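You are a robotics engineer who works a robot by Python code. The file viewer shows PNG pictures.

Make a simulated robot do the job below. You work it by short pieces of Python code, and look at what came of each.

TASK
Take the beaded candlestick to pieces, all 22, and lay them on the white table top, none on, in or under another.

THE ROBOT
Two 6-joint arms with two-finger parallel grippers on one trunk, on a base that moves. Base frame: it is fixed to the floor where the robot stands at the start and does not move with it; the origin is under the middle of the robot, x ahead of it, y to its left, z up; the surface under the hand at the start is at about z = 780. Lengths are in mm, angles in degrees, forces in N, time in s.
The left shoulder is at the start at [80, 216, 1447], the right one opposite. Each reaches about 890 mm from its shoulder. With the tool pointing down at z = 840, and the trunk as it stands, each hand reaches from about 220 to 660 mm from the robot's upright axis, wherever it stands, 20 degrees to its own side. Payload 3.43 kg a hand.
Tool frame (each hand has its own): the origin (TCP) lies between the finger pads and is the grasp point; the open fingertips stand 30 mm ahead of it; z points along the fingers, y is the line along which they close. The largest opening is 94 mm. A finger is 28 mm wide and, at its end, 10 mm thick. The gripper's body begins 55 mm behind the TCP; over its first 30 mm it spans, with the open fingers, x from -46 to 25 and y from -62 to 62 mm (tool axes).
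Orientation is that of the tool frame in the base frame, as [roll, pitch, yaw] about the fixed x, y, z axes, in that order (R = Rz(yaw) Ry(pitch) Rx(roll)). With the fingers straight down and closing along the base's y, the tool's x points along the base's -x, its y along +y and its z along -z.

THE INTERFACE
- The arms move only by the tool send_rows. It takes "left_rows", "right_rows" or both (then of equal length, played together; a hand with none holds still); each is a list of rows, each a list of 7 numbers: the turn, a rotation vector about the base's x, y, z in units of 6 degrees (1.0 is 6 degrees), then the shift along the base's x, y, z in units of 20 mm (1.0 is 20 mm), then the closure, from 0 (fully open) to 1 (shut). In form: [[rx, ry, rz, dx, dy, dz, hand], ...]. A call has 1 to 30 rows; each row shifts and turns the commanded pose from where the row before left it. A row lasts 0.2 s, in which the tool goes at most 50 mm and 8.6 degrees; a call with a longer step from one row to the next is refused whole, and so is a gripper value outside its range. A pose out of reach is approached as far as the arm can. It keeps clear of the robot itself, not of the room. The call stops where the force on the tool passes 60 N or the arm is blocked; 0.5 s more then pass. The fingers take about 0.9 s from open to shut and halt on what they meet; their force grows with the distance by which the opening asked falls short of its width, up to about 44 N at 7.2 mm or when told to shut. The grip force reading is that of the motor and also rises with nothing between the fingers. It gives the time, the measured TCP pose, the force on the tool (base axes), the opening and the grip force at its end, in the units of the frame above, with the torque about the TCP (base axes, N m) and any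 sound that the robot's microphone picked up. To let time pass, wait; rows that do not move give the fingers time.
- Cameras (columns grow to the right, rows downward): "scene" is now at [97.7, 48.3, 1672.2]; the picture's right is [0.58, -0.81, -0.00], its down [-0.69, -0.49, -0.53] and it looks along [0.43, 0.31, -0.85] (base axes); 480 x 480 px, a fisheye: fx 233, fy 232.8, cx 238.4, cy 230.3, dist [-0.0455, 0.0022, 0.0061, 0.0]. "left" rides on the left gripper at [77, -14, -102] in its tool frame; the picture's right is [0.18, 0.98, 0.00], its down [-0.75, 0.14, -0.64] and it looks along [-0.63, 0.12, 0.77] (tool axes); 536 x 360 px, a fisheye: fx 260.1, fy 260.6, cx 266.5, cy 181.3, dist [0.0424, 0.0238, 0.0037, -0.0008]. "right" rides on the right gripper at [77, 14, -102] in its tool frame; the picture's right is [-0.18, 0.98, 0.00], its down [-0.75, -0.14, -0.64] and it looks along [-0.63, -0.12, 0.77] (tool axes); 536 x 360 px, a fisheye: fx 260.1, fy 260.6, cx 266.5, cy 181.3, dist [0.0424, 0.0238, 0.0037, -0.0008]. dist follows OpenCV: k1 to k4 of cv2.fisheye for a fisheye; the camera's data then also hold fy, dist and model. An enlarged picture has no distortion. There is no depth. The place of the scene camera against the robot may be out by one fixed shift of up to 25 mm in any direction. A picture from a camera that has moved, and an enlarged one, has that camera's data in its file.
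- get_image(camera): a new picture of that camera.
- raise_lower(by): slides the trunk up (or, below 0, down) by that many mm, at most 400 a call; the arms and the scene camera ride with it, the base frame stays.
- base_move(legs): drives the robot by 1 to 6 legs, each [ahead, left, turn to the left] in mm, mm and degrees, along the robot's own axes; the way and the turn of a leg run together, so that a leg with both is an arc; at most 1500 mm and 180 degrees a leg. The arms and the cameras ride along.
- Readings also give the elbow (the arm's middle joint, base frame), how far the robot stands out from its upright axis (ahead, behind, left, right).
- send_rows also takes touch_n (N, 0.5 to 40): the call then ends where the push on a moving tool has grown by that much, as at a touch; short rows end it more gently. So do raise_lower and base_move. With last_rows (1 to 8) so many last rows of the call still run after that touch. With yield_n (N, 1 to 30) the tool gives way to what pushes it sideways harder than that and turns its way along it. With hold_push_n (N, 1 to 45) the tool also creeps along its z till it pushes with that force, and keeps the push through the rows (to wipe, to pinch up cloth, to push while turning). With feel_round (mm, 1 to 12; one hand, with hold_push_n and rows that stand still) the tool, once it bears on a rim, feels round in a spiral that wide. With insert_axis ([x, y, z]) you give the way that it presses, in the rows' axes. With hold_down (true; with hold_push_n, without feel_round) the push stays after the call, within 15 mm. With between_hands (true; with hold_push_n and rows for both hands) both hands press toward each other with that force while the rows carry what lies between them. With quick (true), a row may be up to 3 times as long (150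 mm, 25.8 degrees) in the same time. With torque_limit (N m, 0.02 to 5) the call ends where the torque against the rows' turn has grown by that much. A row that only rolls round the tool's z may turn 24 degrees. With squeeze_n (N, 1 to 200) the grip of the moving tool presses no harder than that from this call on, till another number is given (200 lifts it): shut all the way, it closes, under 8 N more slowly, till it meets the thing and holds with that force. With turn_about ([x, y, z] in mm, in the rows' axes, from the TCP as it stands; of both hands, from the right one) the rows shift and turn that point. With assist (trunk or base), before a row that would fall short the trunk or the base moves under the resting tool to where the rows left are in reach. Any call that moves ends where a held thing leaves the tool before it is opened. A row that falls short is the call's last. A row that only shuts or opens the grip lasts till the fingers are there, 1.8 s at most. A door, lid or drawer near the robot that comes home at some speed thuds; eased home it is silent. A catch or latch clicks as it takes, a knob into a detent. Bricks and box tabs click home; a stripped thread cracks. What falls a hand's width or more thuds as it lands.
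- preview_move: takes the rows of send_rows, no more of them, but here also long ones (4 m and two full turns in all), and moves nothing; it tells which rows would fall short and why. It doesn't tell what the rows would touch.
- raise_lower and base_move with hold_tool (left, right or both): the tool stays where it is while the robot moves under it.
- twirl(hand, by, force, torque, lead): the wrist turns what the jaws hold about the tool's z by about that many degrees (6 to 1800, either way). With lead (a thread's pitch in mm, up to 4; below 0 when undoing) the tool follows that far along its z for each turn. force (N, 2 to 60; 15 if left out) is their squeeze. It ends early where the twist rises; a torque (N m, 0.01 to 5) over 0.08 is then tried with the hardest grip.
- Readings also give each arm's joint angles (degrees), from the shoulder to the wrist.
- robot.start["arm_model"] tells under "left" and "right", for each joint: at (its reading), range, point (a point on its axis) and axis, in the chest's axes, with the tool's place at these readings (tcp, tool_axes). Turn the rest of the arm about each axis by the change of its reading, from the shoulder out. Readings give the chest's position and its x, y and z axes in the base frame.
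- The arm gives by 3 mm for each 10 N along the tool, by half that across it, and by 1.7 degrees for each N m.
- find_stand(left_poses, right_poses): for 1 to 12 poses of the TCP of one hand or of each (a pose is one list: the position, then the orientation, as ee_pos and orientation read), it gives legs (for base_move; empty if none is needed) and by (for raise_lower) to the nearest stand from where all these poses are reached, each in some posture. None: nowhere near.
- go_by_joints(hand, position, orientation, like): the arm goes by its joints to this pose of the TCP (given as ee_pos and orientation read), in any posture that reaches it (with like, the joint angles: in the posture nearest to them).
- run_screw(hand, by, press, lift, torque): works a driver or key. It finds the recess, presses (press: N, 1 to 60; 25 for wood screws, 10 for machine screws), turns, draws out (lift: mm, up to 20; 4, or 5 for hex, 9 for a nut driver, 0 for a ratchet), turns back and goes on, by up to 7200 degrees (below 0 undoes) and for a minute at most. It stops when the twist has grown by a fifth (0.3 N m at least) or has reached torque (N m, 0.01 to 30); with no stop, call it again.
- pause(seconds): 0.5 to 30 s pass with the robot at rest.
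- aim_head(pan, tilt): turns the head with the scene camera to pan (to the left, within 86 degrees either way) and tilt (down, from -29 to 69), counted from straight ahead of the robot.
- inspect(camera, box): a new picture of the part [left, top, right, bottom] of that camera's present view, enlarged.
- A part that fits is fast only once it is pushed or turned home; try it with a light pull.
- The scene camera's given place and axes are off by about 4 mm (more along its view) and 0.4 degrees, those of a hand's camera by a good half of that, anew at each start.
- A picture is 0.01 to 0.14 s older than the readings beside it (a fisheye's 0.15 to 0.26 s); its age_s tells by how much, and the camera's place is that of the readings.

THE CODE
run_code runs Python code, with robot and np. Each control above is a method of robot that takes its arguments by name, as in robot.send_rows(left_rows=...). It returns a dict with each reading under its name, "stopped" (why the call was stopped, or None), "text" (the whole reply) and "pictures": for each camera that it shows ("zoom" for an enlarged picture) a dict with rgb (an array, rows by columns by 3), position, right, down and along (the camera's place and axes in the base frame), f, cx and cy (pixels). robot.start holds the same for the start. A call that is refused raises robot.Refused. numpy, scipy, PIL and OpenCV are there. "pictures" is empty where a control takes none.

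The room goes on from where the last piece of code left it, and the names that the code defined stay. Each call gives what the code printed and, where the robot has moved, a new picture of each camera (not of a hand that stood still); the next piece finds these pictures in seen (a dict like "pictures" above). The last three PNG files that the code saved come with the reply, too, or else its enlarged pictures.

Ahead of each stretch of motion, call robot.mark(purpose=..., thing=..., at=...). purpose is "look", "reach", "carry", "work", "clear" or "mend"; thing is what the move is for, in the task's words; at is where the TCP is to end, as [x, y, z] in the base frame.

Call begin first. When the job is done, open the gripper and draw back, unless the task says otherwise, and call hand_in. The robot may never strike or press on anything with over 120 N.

Request:
begin()

```text
The code runs in /workdir/runs/start0.
time_s: 0.0
left_ee_pos: [497.5, 300.5, 1000.0]
left_orientation: [-180.0, 0.0, 180.0]
left_wrist_force: [-0.4, -0.3, -0.1]
left_ft_torque: [0.02, -0.05, 0.0]
left_gripper_width: 93.9
left_gripper_force: 0.0
left_joint angles: [11.5, 14.0, 0.0, 101.1, 0.0, -115.1, -11.5]
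left_elbow: [200.6, 240.7, 1103.1]
right_ee_pos: [585.7, -79.4, 998.4]
right_orientation: [180.0, 0.0, -180.0]
right_wrist_force: [-0.1, -0.6, 0.1]
right_ft_torque: [0.0, 0.01, 0.01]
right_gripper_width: 94.1
right_gripper_force: 0.0
right_joint angles: [-15.0, 29.2, 0.0, 77.6, 0.0, -106.8, 15.0]
right_elbow: [281.4, -160.0, 1147.7]
trunk travel left (down, up): [-778.0, 62.0]
robot x, y, heading: [-0.5, 4.4, -0.1]
stands out: [633.0, 332.0, 363.0, 304.0]
chest position: [1.3, 0.4, 1445.9]
chest axes: [[1.0, 0.0, -0.0003], [0.0, 1.0, 0.0], [0.0003, 0.0, 1.0]]
head pan, tilt: [35.6, 58.0]
at 0 s; pictures: scene, right, left
```

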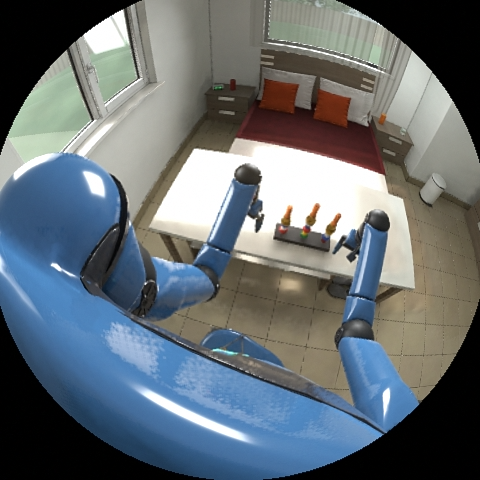

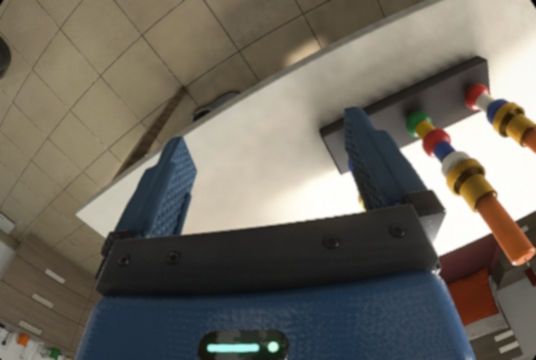

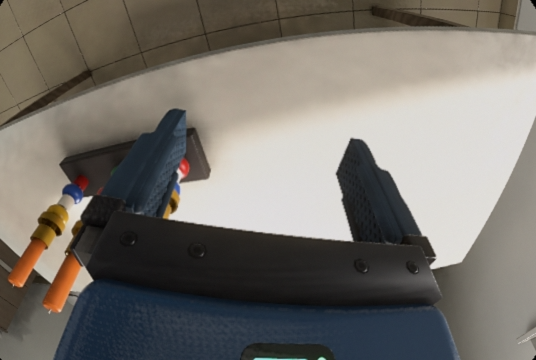

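```python
import json
print(robot.start.keys())
for k,v in robot.start['pictures'].items():
    print(k,{a:(b if a!='rgb' else b.shape) for a,b in v.items()})
print(robot.start['arm_model'])
r=robot.inspect(camera='scene',box=[265,185,355,275])
print({a:(b if a!='rgb' else b.shape) for a,b in r['pictures']['zoom'].items()})
Z0=r['pictures']['zoom']
r=robot.inspect(camera='right',box=[336,40,536,280])
Z1=r['pictures']['zoom']
r=robot.inspect(camera='left',box=[0,110,230,330])
Z2=r['pictures']['zoom']
```

```text
dict_keys(['stopped', 'text', 'time_s', 'left_ee_pos', 'left_orientation', 'left_wrist_force', 'left_ft_torque', 'left_gripper_width', 'left_gripper_force', 'left_joint angles', 'left_elbow', 'right_ee_pos', 'right_orientation', 'right_wrist_force', 'right_ft_torque', 'right_gripper_width', 'right_gripper_force', 'right_joint angles', 'right_elbow', 'trunk travel left (down, up)', 'robot x, y, heading', 'stands out', 'chest position', 'chest axes', 'head pan, tilt', 'pictures', 'arm_model'])
scene {'position': array([  97.7,   48.3, 1672.2]), 'right': array([ 5.824e-01, -8.129e-01, -1.000e-04]), 'down': array([-0.6897, -0.4941, -0.5294]), 'along': array([ 0.4303,  0.3084, -0.8484]), 'f': 233.0, 'cx': 238.4, 'cy': 230.3, 'fy': 232.8, 'dist': array([-0.0455,  0.0022,  0.0061,  0.    ]), 'model': 'fisheye', 'age_s': 0.224, 'rgb': (480, 480, 3)}
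right {'position': array([ 509.7,  -65.6, 1100.9]), 'right': array([1.836e-01, 9.830e-01, 2.000e-04]), 'down': array([ 0.7544, -0.1411,  0.6411]), 'along': array([ 0.6302, -0.1176, -0.7675]), 'f': 260.1, 'cx': 266.5, 'cy': 181.3, 'fy': 260.6, 'dist': array([ 0.0424,  0.0238,  0.0037, -0.0008]), 'model': 'fisheye', 'age_s': 0.233, 'rgb': (360, 536, 3)}
left {'position': array([ 422.2,  286.9, 1102.1]), 'right': array([-1.850e-01,  9.827e-01, -7.000e-04]), 'down': array([0.7537, 0.1423, 0.6417]), 'along': array([ 0.6307,  0.1182, -0.767 ]), 'f': 260.1, 'cx': 266.5, 'cy': 181.3, 'fy': 260.6, 'dist': array([ 0.0424,  0.0238,  0.0037, -0.0008]), 'model': 'fisheye', 'age_s': 0.233, 'rgb': (360, 536, 3)}
{'left': {'at': [11.52, 14.01, 0.0, 101.06, 0.0, -115.07, -11.52], 'range': [[-107.0, 107.0], [-66.0, 124.0], [0.0, 0.0], [2.0, 147.0], [-164.0, 164.0], [-115.0, 115.0], [-172.0, 172.0]], 'point': [[79.6, 215.6, 102.1], [79.6, 215.6, 0.2], [105.4, 220.8, -105.3], [200.9, 240.3, -342.4], [306.4, 261.8, -332.9], [498.1, 300.8, -241.3], [498.1, 300.8, -311.3]], 'axis': [[-0.0003, 0.0, 1.0], [0.1997, -0.9799, 0.0], [0.0, 0.0, 0.0], [0.1997, -0.9799, 0.0], [-0.8875, -0.1809, -0.4239], [0.1997, -0.9799, 0.0], [-0.0002, -0.0001, 1.0]], 'slides': [False, False, False, False, False, False, False], 'tcp': [498.1, 300.9, -446.3], 'tool_axes': [[-1.0, -0.0001, -0.0002], [-0.0001, 1.0, 0.0001], [0.0002, 0.0001, -1.0]]}, 'right': {'at': [-15.03, 29.2, 0.0, 77.64, 0.0, -106.84, 15.03], 'range': [[-107.0, 107.0], [-66.0, 124.0], [0.0, 0.0], [2.0, 147.0], [-164.0, 164.0], [-115.0, 115.0], [-172.0, 172.0]], 'point': [[79.6, -215.7, 102.1], [79.6, -215.7, 0.2], [130.9, -201.9, -94.7], [281.7, -161.5, -298.0], [386.0, -133.5, -304.0], [585.6, -79.9, -241.4], [585.6, -79.9, -311.4]], 'axis': [[0.0003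, 0.0, -1.0], [0.2593, -0.9658, 0.0], [0.0, 0.0, 0.0], [0.2593, -0.9658, 0.0], [0.9243, 0.2481, 0.29], [0.2592, -0.9658, 0.0001], [0.0002, 0.0, -1.0]], 'slides': [False, False, False, False, False, False, False], 'tcp': [585.6, -79.9, -446.4], 'tool_axes': [[-1.0, 0.0, -0.0002], [0.0, 1.0, 0.0], [0.0002, 0.0, -1.0]]}}
{'position': array([  97.7,   48.3, 1672.2]), 'right': array([ 5.824e-01, -8.129e-01, -1.000e-04]), 'down': array([-0.6897, -0.4941, -0.5294]), 'along': array([ 0.4303,  0.3084, -0.8484]), 'f': 1068.3, 'cx': -122.8, 'cy': 241.4, 'age_s': 0.224, 'rgb': (480, 480, 3)}
at 0 s; pictures: 002_zoom.png, 003_zoom.png, 004_zoom.png
```

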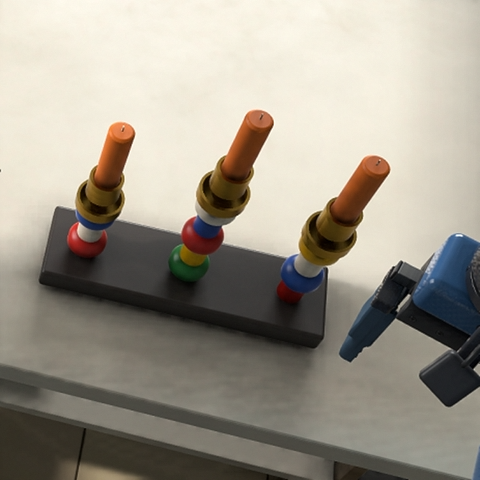

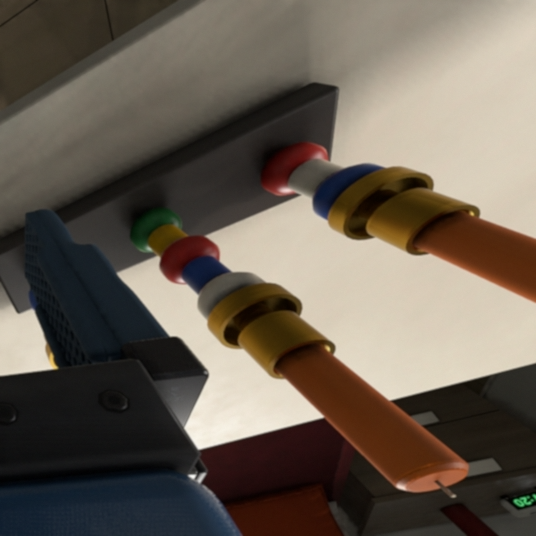

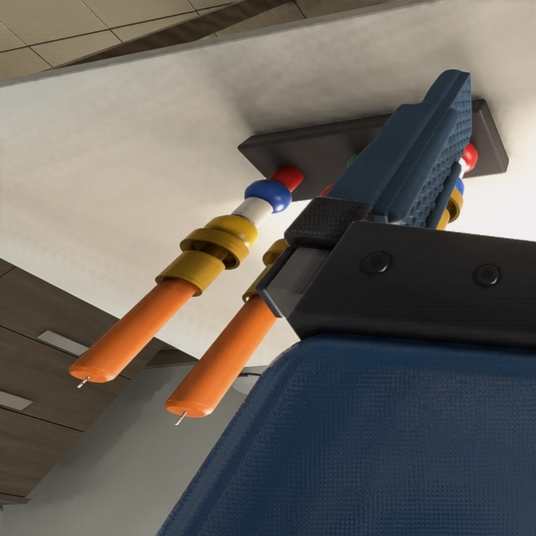

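```python
from PIL import Image
r=robot.inspect(camera='scene',box=[272,200,312,240]); Za=r['pictures']['zoom']
r=robot.inspect(camera='scene',box=[295,198,345,248]); Zb=r['pictures']['zoom']
r=robot.inspect(camera='right',box=[400,80,536,216]); Zc=r['pictures']['zoom']
```

```text
at 0 s; pictures: 005_zoom.png, 006_zoom.png, 007_zoom.png
```

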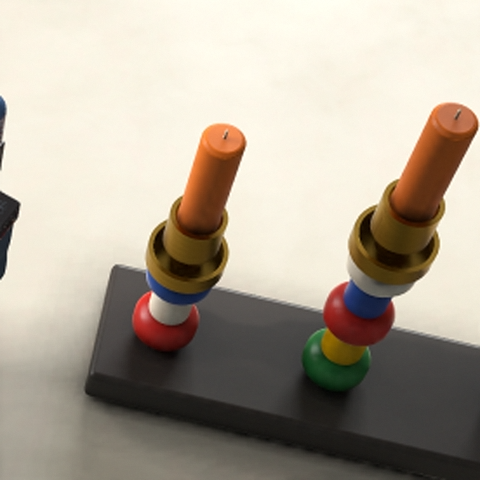

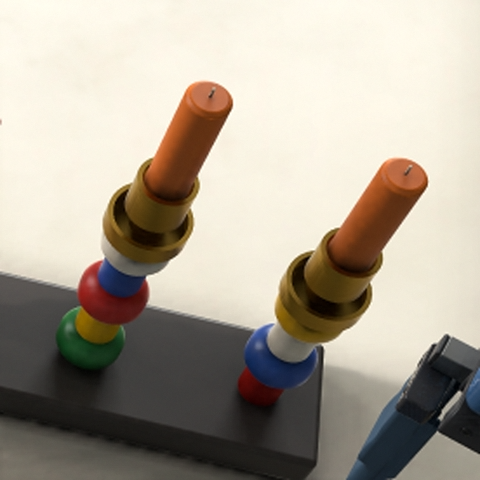

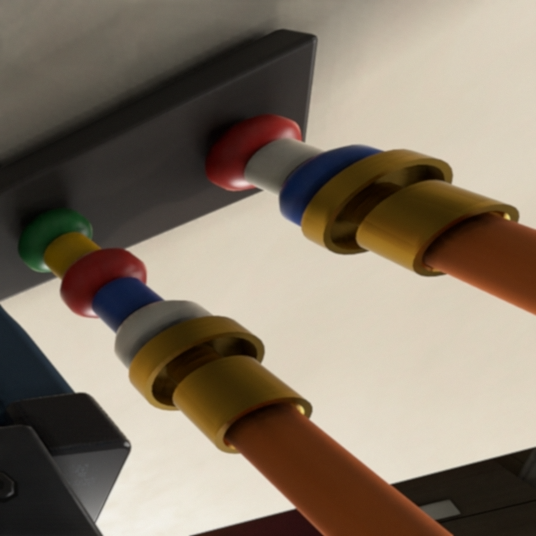

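```python
r=robot.inspect(camera='scene',box=[140,80,420,360]); Zd=r['pictures']['zoom']
r=robot.inspect(camera='left',box=[20,165,110,255]); Ze=r['pictures']['zoom']
r=robot.inspect(camera='right',box=[430,140,510,220]); Zf=r['pictures']['zoom']
```

```text
at 0 s; pictures: 008_zoom.png, 009_zoom.png, 010_zoom.png
```

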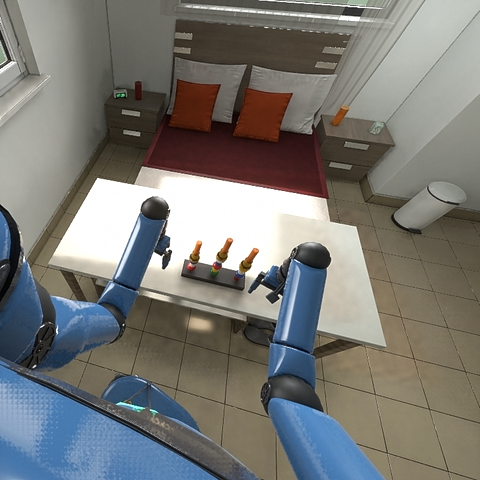

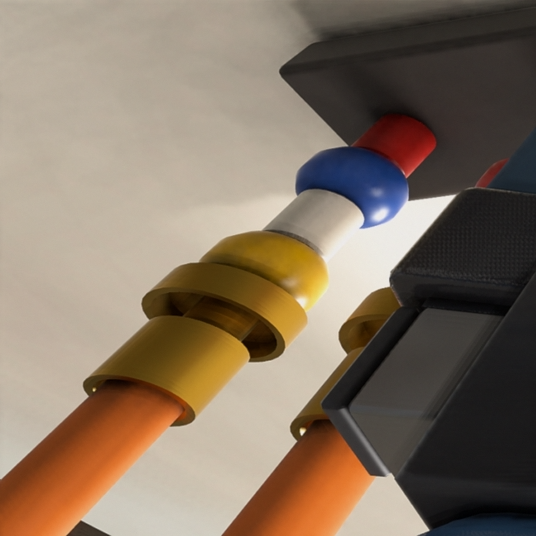

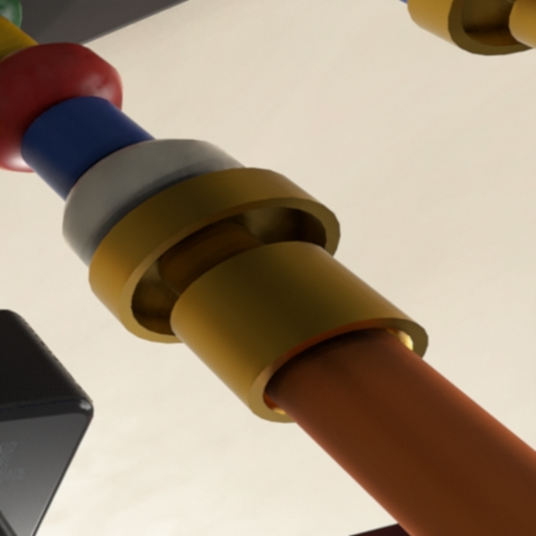

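```python
import cv2
def ray(P,u,v):
    x=(u-P['cx'])/P['f']; y=(v-P['cy'])/P.get('fy',P['f'])
    if P.get('model')=='fisheye':
        td=np.hypot(x,y); k=P['dist']; t=td
        for _ in range(20):
            t=t-(t*(1+k[0]*t**2+k[1]*t**4+k[2]*t**6+k[3]*t**8)-td)/(1+3*k[0]*t**2+5*k[1]*t**4+7*k[2]*t**6+9*k[3]*t**8)
        d=np.array([x/td*np.sin(t),y/td*np.sin(t),np.cos(t)]) if td>1e-9 else np.array([0,0,1.])
    else: d=np.array([x,y,1.])
    d=d[0]*np.array(P['right'])+d[1]*np.array(P['down'])+d[2]*np.array(P['along'])
    return np.array(P['position'],float),d/np.linalg.norm(d)
def proj(P,X):
    X=np.atleast_2d(np.array(X,float))-P['position']
    x=X@P['right'];y=X@P['down'];z=X@P['along']
    if P.get('model')=='fisheye':
        r=np.hypot(x,y);t=np.arctan2(r,z);k=P['dist']
        td=t*(1+k[0]*t**2+k[1]*t**4+k[2]*t**6+k[3]*t**8)
        u=x/r*td;v=y/r*td
    else: u=x/z;v=y/z
    return np.stack([u*P['f']+P['cx'],v*P.get('fy',P['f'])+P['cy']],1).squeeze()
def tri(obs):
    A=np.zeros((3,3));b=np.zeros(3);rs=[ray(*o) for o in obs]
    for p,d in rs:
        M=np.eye(3)-np.outer(d,d);A+=M;b+=M@p
    X=np.linalg.solve(A,b)
    return X.round(1),[round(float(np.linalg.norm(np.cross(X-p,d))),1) for p,d in rs]
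def onz(P,u,v,z):
    p,d=ray(P,u,v);return (p+d*(z-p[2])/d[2]).round(1)
print('mid top',tri([(Z0,260,121),(Z1,437,483),(Z2,184,415)]),tri([(Z1,437,483),(Z2,184,415)]))
print('right top',tri([(Z0,377,166),(Z2,85,381)]))
print('left red bead',tri([(Z0,87,240),(Z1,296,169)]))
print('green',tri([(Z0,188,263),(Z1,156,230)]))
print('blue right',tri([(Z0,301,273),(Z2,268,196)]))
print('base corner near left top', tri([(Z0,40,277),(Z1,338,88),(Z2,483,100)]))
for n,(u,v) in dict(nl=(39,279),fl=(56,207),fr=(326,268),nr=(322,340),nrb=(316,348)).items(): print(n,onz(Z0,u,v,795),onz(Z0,u,v,780))
for n,(u,v) in dict(fl=(97,179),nl=(50,262),nr=(385,346),fr=(357,226)).items(): print('table',n,onz(Zd,u,v,780))
```

```text
mid top (array([ 684.4,  109.3, 1031.4]), [3.6, 1.7, 5.1]) (array([ 686.8,  110.6, 1032.1]), [3.1, 3.1])
right top (array([ 716.8,   20.3, 1009.6]), [4.5, 4.5])
left red bead (array([650.4, 199.6, 815. ]), [0.9, 0.9])
green (array([684. , 110.3, 813.6]), [0.7, 0.7])
blue right (array([717.1,  21.6, 841.7]), [2.9, 2.9])
base corner near left top (array([603. , 219.9, 794.3]), [2.4, 3.4, 1.1])
nl [597.7 218.2 795. ] [606.3 221.1 780. ]
fl [678.  246.9 795. ] [687.9 250.3 780. ]
fr [767.4   2.1 795. ] [778.8   1.3 780. ]
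nr [693.2 -25.7 795. ] [703.4 -26.9 780. ]
nrb [682.4 -24.5 795. ] [692.4 -25.7 780. ]
table fl [872.9 941.4 780. ]
table nl [323.3 732.  780. ]
table nr [ 784.  -541.1  780. ]
table fr [1354.7 -342.7  780. ]
at 0 s; pictures: none, as the robot has not moved
```

```python
from PIL import ImageDraw
def rect(P,xy,z0=770,z1=1050,w=40,s=4):
    xy=np.array(xy,float);d=xy-P['position'][:2];d/=np.linalg.norm(d);t=np.array([d[1],-d[0]])
    a=np.arange(-w,w,1/s);zz=np.arange(z1,z0,-1/s)
    A,Zz=np.meshgrid(a,zz)
    X=np.stack([xy[0]+A*t[0],xy[1]+A*t[1],Zz],-1).reshape(-1,3)
    uv=proj(P,X).reshape(A.shape+(2,)).astype(np.float32)
    im=Image.fromarray(cv2.remap(np.ascontiguousarray(P['rgb']),uv[...,0],uv[...,1],cv2.INTER_CUBIC))
    D=ImageDraw.Draw(im)
    for z in range(int(np.ceil(z0/10)*10),int(z1),10):
        y=(z1-z)*s;D.line([(0,y),(30,y)],fill=(0,255,255));D.line([(im.width-30,y),(im.width,y)],fill=(0,255,255));D.text((2,y-10),str(z),fill=(255,0,255))
    for q in range(-w+10,w,10):
        for z in range(int(np.ceil(z0/10)*10),int(z1),10):
            x=(q+w)*s;y=(z1-z)*s;D.ellipse([x-1,y-1,x+1,y+1],fill=(0,255,255) if q else (255,0,255))
    return im
def hcat(ims,name):
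    W=sum(i.width for i in ims);H=max(i.height for i in ims);o=Image.new('RGB',(W,H));x=0
    for i in ims:o.paste(i,(x,0));x+=i.width
    o.save(name)
SL,SM,SR=(650.6,199.6),(684,110.5),(717.3,21.5)
hcat([rect(Zc,SL),rect(Z1,SM),rect(Z2,SR),rect(Ze,SR)],'a.png')
hcat([rect(Za,SL),rect(Zb,SM),rect(Zb,SR)],'b.png')
r=robot.inspect(camera='scene',box=[300,240,400,340]); Zg=r['pictures']['zoom'];Image.fromarray(Zg['rgb']).save('c.png')
```

```text
at 0 s; pictures: a.png, b.png, c.png
```

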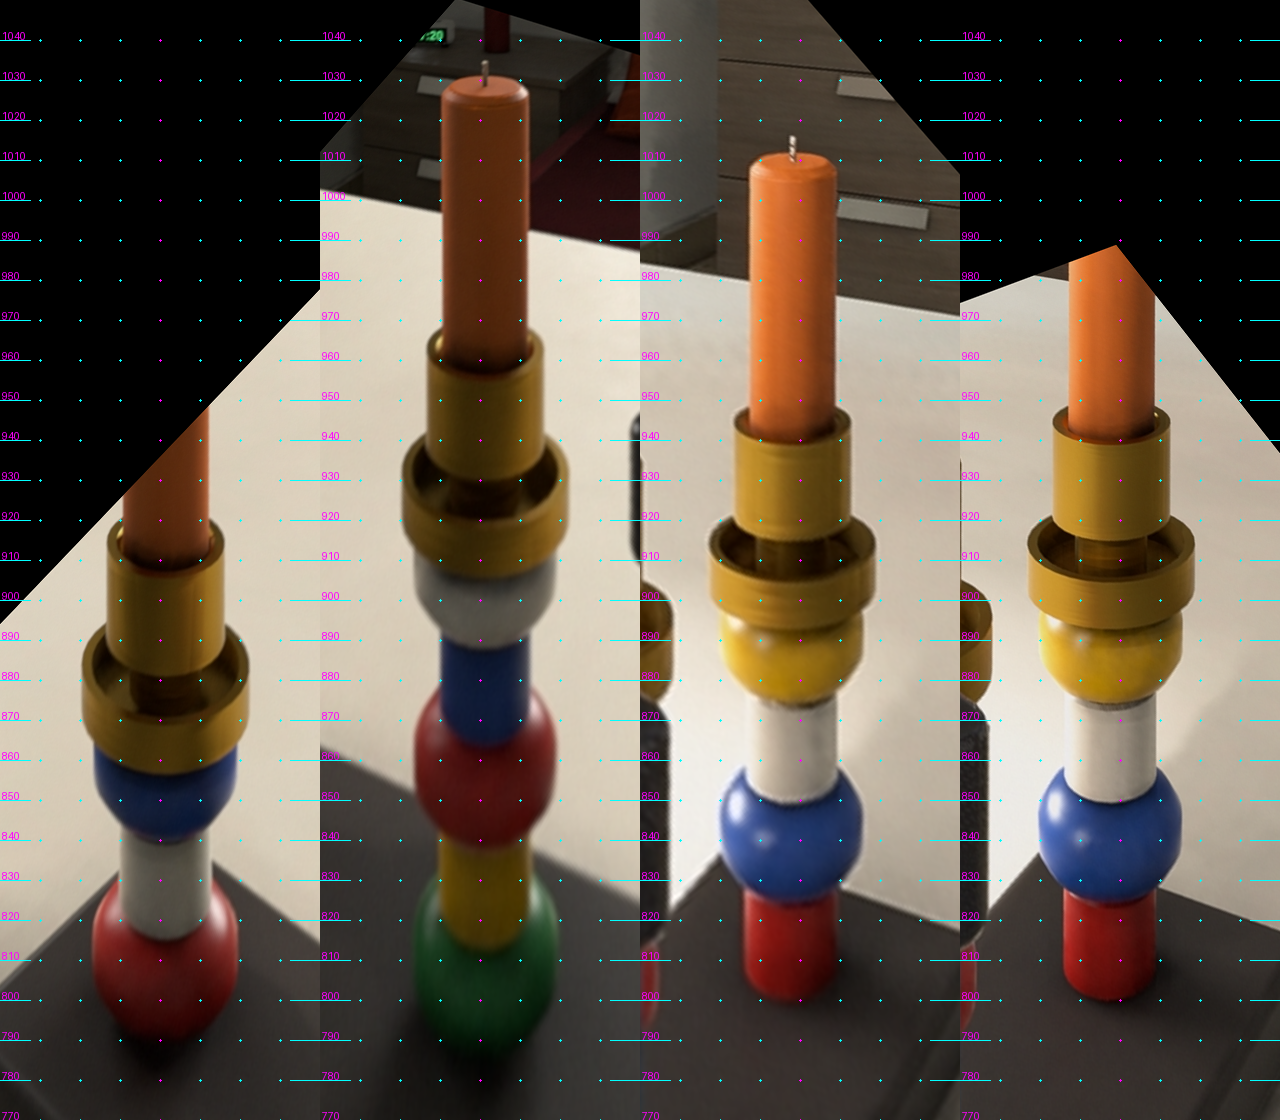

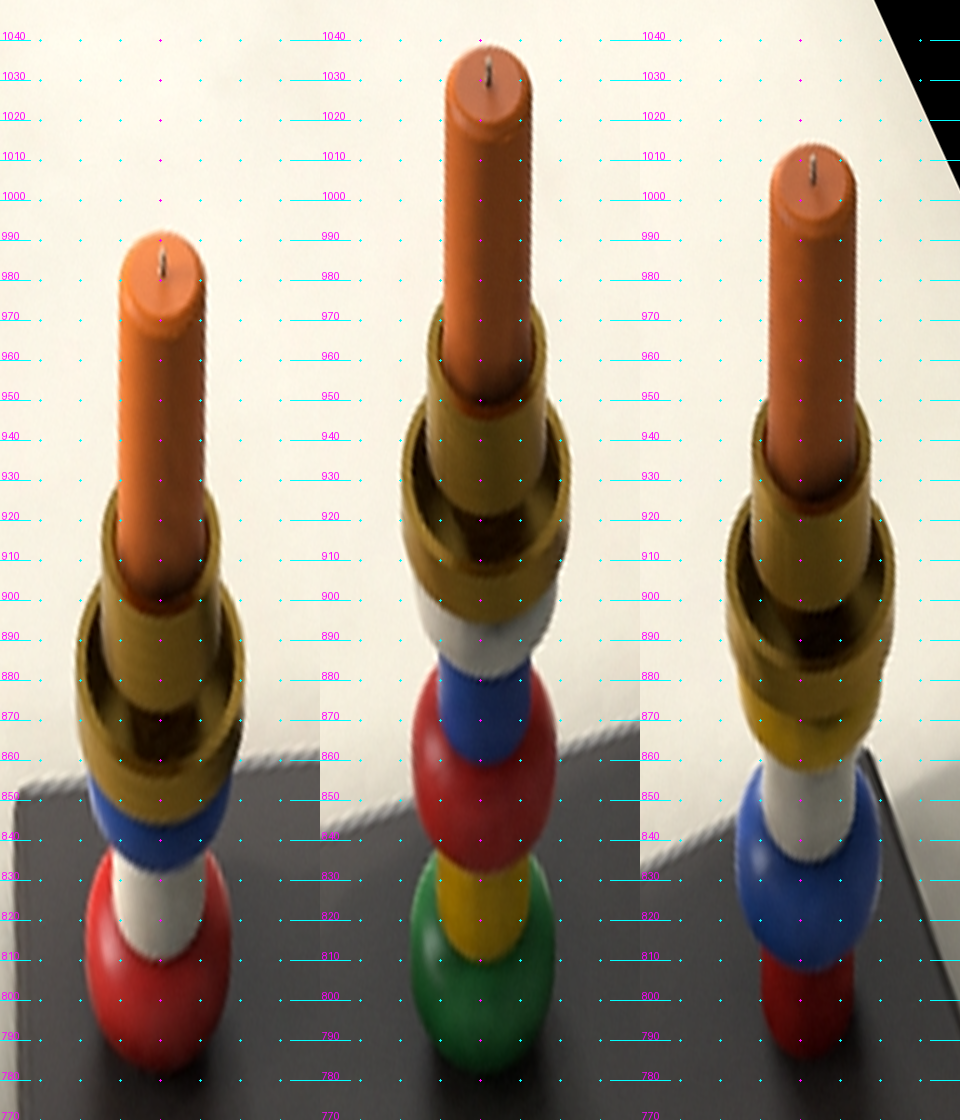

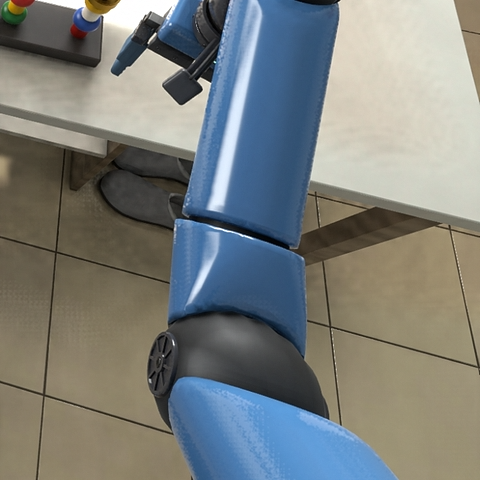

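```python
from scipy.spatial.transform import Rotation as Rot
def Rof(o): return Rot.from_euler('xyz',o,degrees=True).as_matrix()
st=robot.start
r=robot.inspect(camera='left',box=[290,110,450,270]); F1=r['pictures']['zoom']
r=robot.inspect(camera='right',box=[80,110,240,270]); F2=r['pictures']['zoom']
def rectfinger(P,pos,ori,y,s=6):
    R=Rof(ori);a=np.arange(-40,40,1/s);zz=np.arange(-60,45,1/s);A,Zz=np.meshgrid(a,zz)
    X=np.stack([A,0*A+y,Zz],-1).reshape(-1,3)@R.T+pos
    uv=proj(P,X).reshape(A.shape+(2,)).astype(np.float32)
    g=cv2.remap(np.ascontiguousarray(P['rgb']),uv[...,0],uv[...,1],cv2.INTER_CUBIC)
    g=(255*(g/255.)**0.55).astype(np.uint8)
    im=Image.fromarray(g);D=ImageDraw.Draw(im)
    for z in range(-50,45,10):
        D.text((2,(z+60)*s-5),str(z),fill=(255,0,255))
        for q in range(-30,40,10):
            x=(q+40)*s;yy=(z+60)*s;D.ellipse([x-1.5,yy-1.5,x+1.5,yy+1.5],fill=(255,0,0) if q else (255,255,0))
    return im
hcat([rectfinger(F1,st['left_ee_pos'],st['left_orientation'],47),rectfinger(F2,st['right_ee_pos'],st['right_orientation'],-47)],'a.png')
hcat([Image.fromarray(F1['rgb']),Image.fromarray(F2['rgb'])],'b.png')
r=robot.inspect(camera='scene',box=[328,222,378,272]); a=r['pictures']['zoom']
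r=robot.inspect(camera='scene',box=[232,188,282,238]); b=r['pictures']['zoom']
hcat([Image.fromarray(b['rgb']),Image.fromarray(a['rgb'])],'c.png')
```

```text
at 0 s; pictures: a.png, b.png, c.png
```

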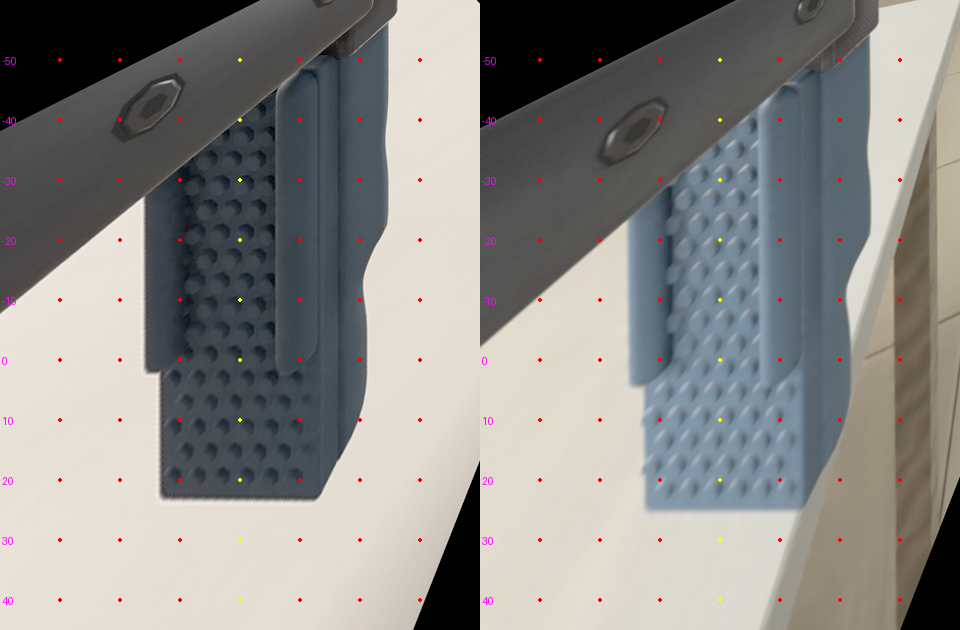

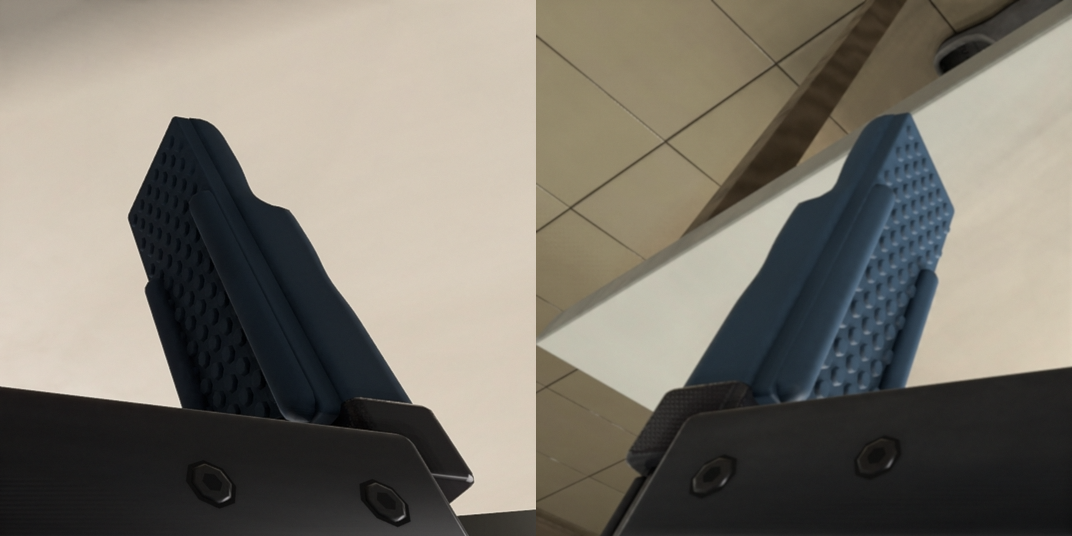

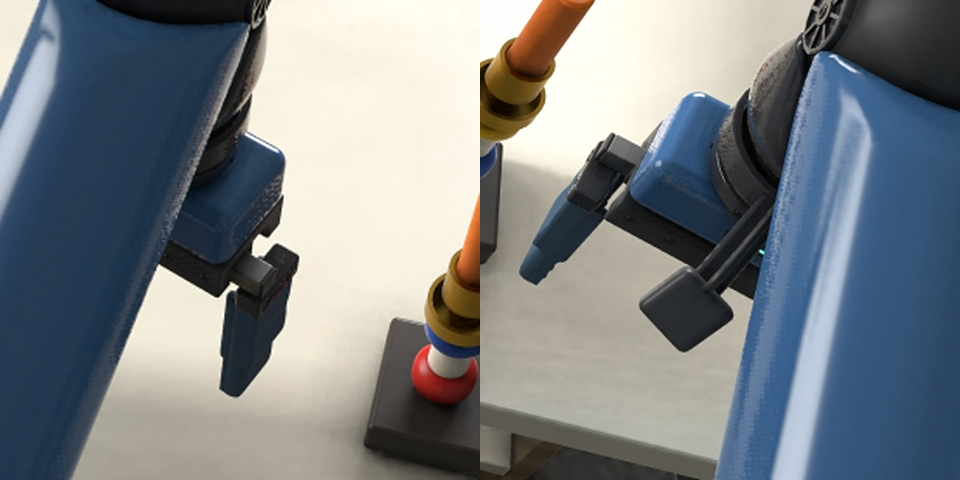

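```python
from scipy.optimize import least_squares
AM=robot.start['arm_model']
def fk(h,q,pts=False):
    m=AM[h];R=np.eye(3);t=np.zeros(3);P=[]
    for i in range(7):
        a=np.array(m['axis'][i]);p=np.array(m['point'][i]);P.append(R@p+t)
        if np.linalg.norm(a)<.5: continue
        Ri=Rot.from_rotvec(a/np.linalg.norm(a)*np.radians(q[i]-m['at'][i])).as_matrix()
        t=R@(p-Ri@p)+t;R=R@Ri
    out=(R@np.array(m['tcp'])+t,R@np.array(m['tool_axes']).T)
    return out+(P,) if pts else out
def ik(h,p,R,q0=None):
    q0=np.array(AM[h]['at'] if q0 is None else q0,float)
    def f(q):
        a,b=fk(h,q);return np.r_[a-p,200*Rot.from_matrix(b@R.T).as_rotvec(),(q[2])]
    s=least_squares(f,q0);return s.x.round(0),round(float(np.linalg.norm(s.fun)),1)
def Rt(tilt,yaw):  # fingers down, leaned forward by tilt, heading yaw
    return Rot.from_euler('z',yaw,degrees=True).as_matrix()@Rot.from_euler('y',-tilt,degrees=True).as_matrix()@np.diag([-1.,1,-1])
print(Rt(45,0).round(2))
for D,H in [(500,1446),(520,1446)]:
    print('D',D)
    for nm,u,v,z,t in [('ready',-90,95,1010,45),('candle',0,95,960,45),('candleM up',0,0,1050,45),('candleM up td',0,0,1050,0),('cupL',0,95,920,0),('cupM',0,0,970,0),('cupMup',0,0,1010,0),('cupfar',0,-95,950,0),('beadM',-11,0,834,45),('beadM up',-11,0,980,45),('place far',130,200,840,45),('place far2',130,330,840,45),('td',40,320,812,0),('td',40,190,812,0),('near',-80,190,812,45),('near',-80,320,812,45)]:
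        print(nm,ik('left',np.array([D+u,v,z-H]),Rt(t,0)))
```

```text
[[-0.71  0.    0.71]
 [ 0.    1.    0.  ]
 [-0.71  0.   -0.71]]
D 500
ready (array([-33., -21.,  -0., 128., -24., -70.,  34.]), 0.0)
candle (array([-24.,  -9.,  -0., 109., -19., -60.,  27.]), 0.0)
candleM up (array([-38.,   2.,  -0., 115., -26., -80.,  34.]), 0.0)
candleM up td (array([ -27.,   24.,   -0.,   96.,    0., -120.,   27.]), 0.0)
cupL (array([ -16.,   13.,    0.,   88.,    0., -101.,   16.]), 0.0)
cupM (array([ -27.,   20.,    0.,   87.,    0., -107.,   27.]), 0.0)
cupMup (array([ -27.,   21.,   -0.,   92.,    0., -114.,   27.]), 0.0)
cupfar (array([-36.,  28.,  -0.,  71.,   0., -99.,  36.]), 0.0)
beadM (array([-39.,   0.,  -0.,  77., -38., -47.,  58.]), 0.0)
beadM up (array([-39.,  -2.,   0., 106., -29., -69.,  41.]), 0.0)
place far (array([ -2.,  11.,  -0.,  65.,  -3., -31.,   4.]), 0.0)
place far2 (array([ 16.,  14.,  -0.,  61.,  21., -33., -29.]), 0.0)
td (array([ 13.,  22.,   0.,  55.,   0., -77., -13.]), 0.0)
td (array([ -3.,  20.,  -0.,  58.,   0., -78.,   3.]), 0.0)
near (array([ -7., -20.,   0.,  92., -12., -27.,  16.]), 0.0)
near (array([ 28., -17.,  -0.,  89.,  35., -36., -50.]), 0.0)
D 520
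ready (array([-30., -18.,   0., 126., -23., -69.,  31.]), 0.0)
candle (array([-22.,  -6.,   0., 107., -18., -59.,  26.]), 0.0)
candleM up (array([-36.,   4.,   0., 112., -25., -79.,  33.]), 0.0)
candleM up td (array([ -26.,   26.,   -0.,   92.,    0., -118.,   26.]), 0.0)
cupL (array([ -15.,   16.,   -0.,   83.,    0., -100.,   15.]), 0.0)
cupM (array([ -26.,   23.,    0.,   83.,    0., -105.,   26.]), 0.0)
cupMup (array([ -26.,   24.,    0.,   88.,    0., -112.,   26.]), 0.0)
cupfar (array([-35.,  31.,   0.,  65.,   0., -97.,  35.]), 0.0)
beadM (array([-37.,   3.,  -0.,  74., -37., -45.,  56.]), 0.0)
beadM up (array([-37.,   0.,  -0., 104., -27., -68.,  39.]), 0.0)
place far (array([ -2.,  15.,   0.,  59.,  -3., -29.,   4.]), 0.0)
place far2 (array([ 15.,  18.,   0.,  55.,  21., -31., -29.]), 0.0)
td (array([ 12.,  27.,   0.,  47.,   0., -74., -12.]), 0.0)
td (array([ -3.,  24.,  -0.,  52.,   0., -76.,   3.]), 0.0)
near (array([ -7., -18.,  -0.,  90., -10., -28.,  14.]), 0.0)
near (array([ 26., -14.,  -0.,  87.,  32., -35., -46.]), 0.0)
at 0 s; pictures: none, as the robot has not moved
```

```python
from scipy.spatial.transform import Slerp
S=dict(robot.start); CL={'left':0.,'right':0.}
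def upd(r):
    global S
    S={**S,**{k:v for k,v in r.items() if k!='pictures'}};return r
def pose(h): return np.array(S[h+'_ee_pos'],float),Rof(S[h+'_orientation'])
def cl(w): return float(np.clip(1-w/94,0,1))
def W(p,R=None,c=None,v=200,b=0): return dict(p=np.array(p,float),R=R,c=c,v=v,b=b)
def path(p0,R0,c0,wps,acc=450,wmax=38):
    P=[p0];Rs=[R0];C=[c0]
    for w in wps:
        P.append(w['p']);Rs.append(Rs[-1] if w['R'] is None else w['R']);C.append(C[-1] if w['c'] is None else w['c'])
    n=len(wps);ang=[np.degrees(Rot.from_matrix(Rs[i+1]@Rs[i].T).magnitude()) for i in range(n)]
    L=[max(np.linalg.norm(P[i+1]-P[i]),1e-3) for i in range(n)]
    s=np.r_[0,np.cumsum(L)];ss=np.linspace(0,s[-1],max(int(s[-1]*4),40));P=np.array(P)
    lin=lambda x:np.stack([np.interp(x,s,P[:,k]) for k in range(3)],-1)
    X=lin(ss);seg=np.clip(np.searchsorted(s,ss,side='right')-1,0,n-1)
    V=np.array([min(wps[i]['v'],wmax*L[i]/max(ang[i],1e-6)) for i in range(n)])[seg].astype(float)
    for i in range(1,n):
        b=min(wps[i-1]['b'],L[i-1]*.999 if i==1 else L[i-1]-min(wps[i-2]['b'],L[i-1]/2),L[i]*.999 if i==n-1 else L[i]-min(wps[i]['b'],L[i]/2))
        if b>0:
            m=abs(ss-s[i])<b;t=((ss[m]-s[i]+b)/(2*b))[:,None]
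            X[m]=(1-t)**2*lin(s[i]-b)+2*t*(1-t)*P[i]+t**2*lin(s[i]+b)
    d=np.maximum(np.linalg.norm(np.diff(X,axis=0),axis=1),1e-6);V[0]=V[-1]=min(8,V[0],V[-1])
    for i in range(1,len(V)):V[i]=min(V[i],np.sqrt(V[i-1]**2+2*acc*d[i-1]))
    for i in range(len(V)-2,-1,-1):V[i]=min(V[i],np.sqrt(V[i+1]**2+2*acc*d[i]))
    T=np.r_[0,np.cumsum(d/((V[1:]+V[:-1])/2))];N=max(int(np.ceil(T[-1]/.2)),1)
    q=np.interp(np.linspace(0,T[-1],N+1),T,ss);q=np.clip(q,0,s[-1])
    Xp=np.stack([np.interp(q,ss,X[:,k]) for k in range(3)],-1);Rp=Slerp(s,Rot.from_matrix(np.array(Rs)))(q);Cp=np.interp(q,s,C)
    rows=[[*(np.degrees((Rp[i+1]*Rp[i].inv()).as_rotvec())/6),*((Xp[i+1]-Xp[i])/20),float(Cp[i+1])] for i in range(N)]
    return [[float(x) for x in r] for r in rows],P[-1],Rs[-1],C[-1]
def plan(h,*parts):
    p,R=pose(h);c=CL[h];rows=[]
    for x in parts:
        if isinstance(x,list): r,p,R,c=path(p,R,c,x);rows+=r
        elif x[0]=='grip': c=x[1];rows+=[[0,0,0,0,0,0,c]]*x[2]
        elif x[0]=='wait': rows+=[[0,0,0,0,0,0,c]]*x[1]
    return rows
def rep(r,hs=('left','right')):
    print('t',r['time_s'],'stopped',r['stopped'])
    for h in hs: print(' ',h,S[h+'_ee_pos'],S[h+'_orientation'],'F',S[h+'_wrist_force'],'T',S[h+'_ft_torque'],'w',S[h+'_gripper_width'],'g',S[h+'_gripper_force'])
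    for l in r['text'].split('\n'):
        if any(k in l.lower() for k in ('sound','heard','short','mean','thud','click')): print('  !',l)
def send(left=None,right=None,**kw):
    n=max(len(left or []),len(right or []));a={}
    for h,x in (('left',left),('right',right)):
        if x: a[h+'_rows']=x+[[0,0,0,0,0,0,x[-1][6]]]*(n-len(x));CL[h]=x[-1][6]
    r=upd(robot.send_rows(**a,**kw));rep(r,[h[:-5] for h in a]);return r
L=plan('left',[W([430,100,975],Rt(45,0),cl(60))]);R_=plan('right',[W([430,-91,995],Rt(45,0),cl(60))])
print(len(L),len(R_));print(robot.preview_move(left_rows=L+[[0,0,0,0,0,0,L[-1][6]]]*(max(len(L),len(R_))-len(L)),right_rows=R_+[[0,0,0,0,0,0,R_[-1][6]]]*(max(len(L),len(R_))-len(R_)))['text'])
```

```text
8 8
every row is in reach
at 0 s; pictures: scene
```

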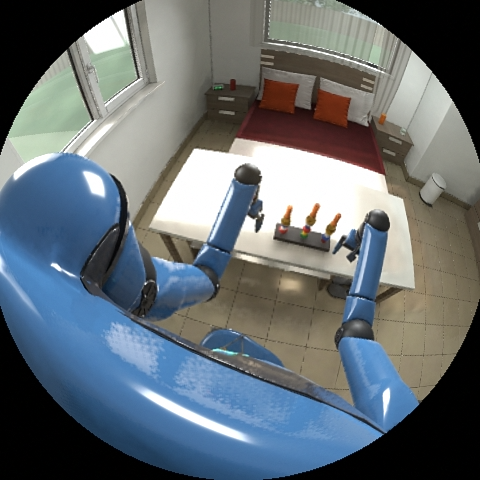

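```python
robot.mark(purpose='reach',thing='outer candles',at=[566,168,975])
send(L,R_)
r=upd(robot.base_move(legs=[[181.5,-110.5,20.6]]));print(r['text'])
robot.mark(purpose='look',thing='beaded candlestick',at=S['left_ee_pos'])
r=upd(robot.aim_head(pan=0,tilt=60));rep(r)
```

```text
t 2.9 stopped None
  left [430.8, 99.4, 974.8] [179.9, 45.1, 180.0] F [-0.6, 0.5, 0.1] T [0.01, -0.01, 0.0] w 60.1 g 0.0
  right [429.9, -93.3, 997.6] [-179.8, 45.1, 179.8] F [-0.3, -0.6, -0.1] T [0.03, -0.02, -0.03] w 59.9 g 0.1
time_s: 5.3
left_ee_pos: [557.1, 172.3, 973.6]
left_orientation: [179.8, 44.9, -159.1]
left_wrist_force: [0.1, -0.4, -0.2]
left_ft_torque: [-0.01, 0.02, 0.01]
left_gripper_width: 60.1
left_gripper_force: 0.0
left_joint angles: [-29.5, -19.0, 0.0, 120.6, -23.2, -62.5, 33.0]
left_elbow: [106.3, 168.3, 1091.1]
right_ee_pos: [623.1, -6.5, 997.6]
right_orientation: [-179.8, 45.0, -159.1]
right_wrist_force: [-0.6, -0.2, 0.8]
right_ft_torque: [0.01, 0.01, 0.02]
right_gripper_width: 59.9
right_gripper_force: 0.2
right_joint angles: [-31.2, -18.0, 0.0, 124.0, -23.7, -67.3, 32.9]
right_elbow: [294.5, -306.8, 1090.7]
trunk travel left (down, up): [-778.0, 62.0]
robot x, y, heading: [190.4, -72.6, 21.1]
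stands out: [462.0, 380.0, 351.0, 368.0]
chest position: [190.5, -74.7, 1446.3]
chest axes: [[0.9335, 0.3587, -0.001], [-0.3587, 0.9335, 0.0006], [0.0012, -0.0002, 1.0]]
head pan, tilt: [35.6, 58.0]
t 6.7 stopped None
  left [554.2, 173.5, 974.5] [180.0, 45.1, -159.1] F [0.1, 0.0, -0.2] T [0.0, 0.03, 0.01] w 60.1 g 0.1
  right [621.7, -7.7, 998.2] [-179.9, 45.2, -159.1] F [-1.1, 0.5, 0.5] T [0.0, 0.02, 0.0] w 59.9 g 0.1
at 7 s; pictures: scene, right, left
```

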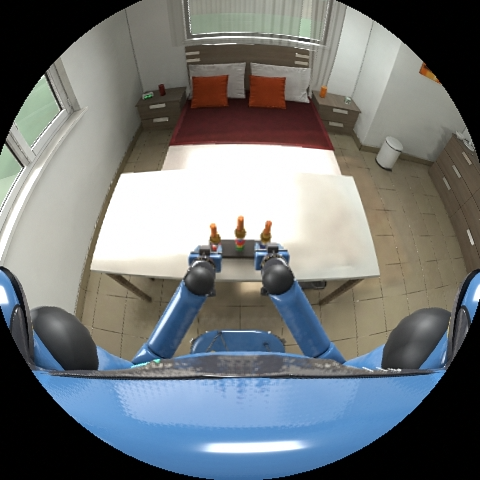

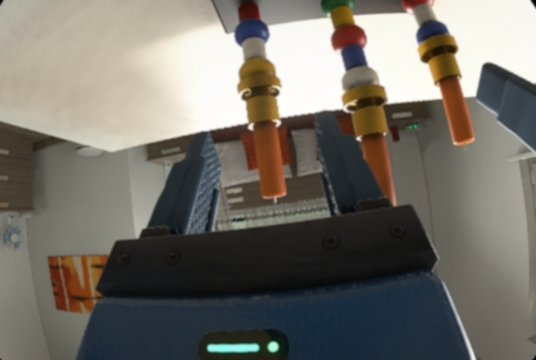

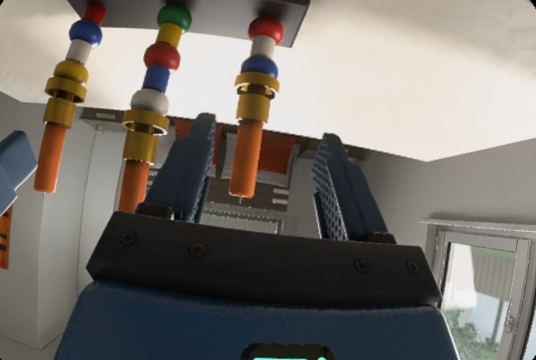

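```python
def zoom(cam,box):
    r=upd(robot.inspect(camera=cam,box=[int(x) for x in box]));return r['pictures']['zoom']
def look(cam,X,half):
    r=upd(robot.get_image(camera=cam));P=r['pictures'][cam];u,v=proj(P,X);Hh,Ww=P['rgb'].shape[:2]
    u=np.clip(u,half,Ww-half);v=np.clip(v,half,Hh-half)
    return zoom(cam,[u-half,v-half,u+half,v+half])
ST={'L':np.array(SL),'M':np.array(SM),'R':np.array(SR)}
VL={k:look('left',[*ST[k],900],105) for k in 'LMR'}
VR={k:look('right',[*ST[k],900],105) for k in 'LMR'}
VS={k:look('scene',[*ST[k],900],22) for k in 'LMR'}
hcat([rect(VL[k],ST[k]) for k in 'LMR'],'a.png');hcat([rect(VR[k],ST[k]) for k in 'LMR'],'b.png');hcat([rect(VS[k],ST[k]) for k in 'LMR'],'c.png')
for V in (VL,VR,VS): print(V['M']['position'])
print(S['left_ee_pos'],S['right_ee_pos'],S['chest position'])
```

```text
[441.9 114.  992.6]
[ 499.6  -38.3 1015.5]
[ 291.7  -34.8 1669.5]
[554.2, 173.5, 974.5] [621.7, -7.7, 998.2] [189.7, -75.2, 1447.4]
at 7 s; pictures: a.png, b.png, c.png
```

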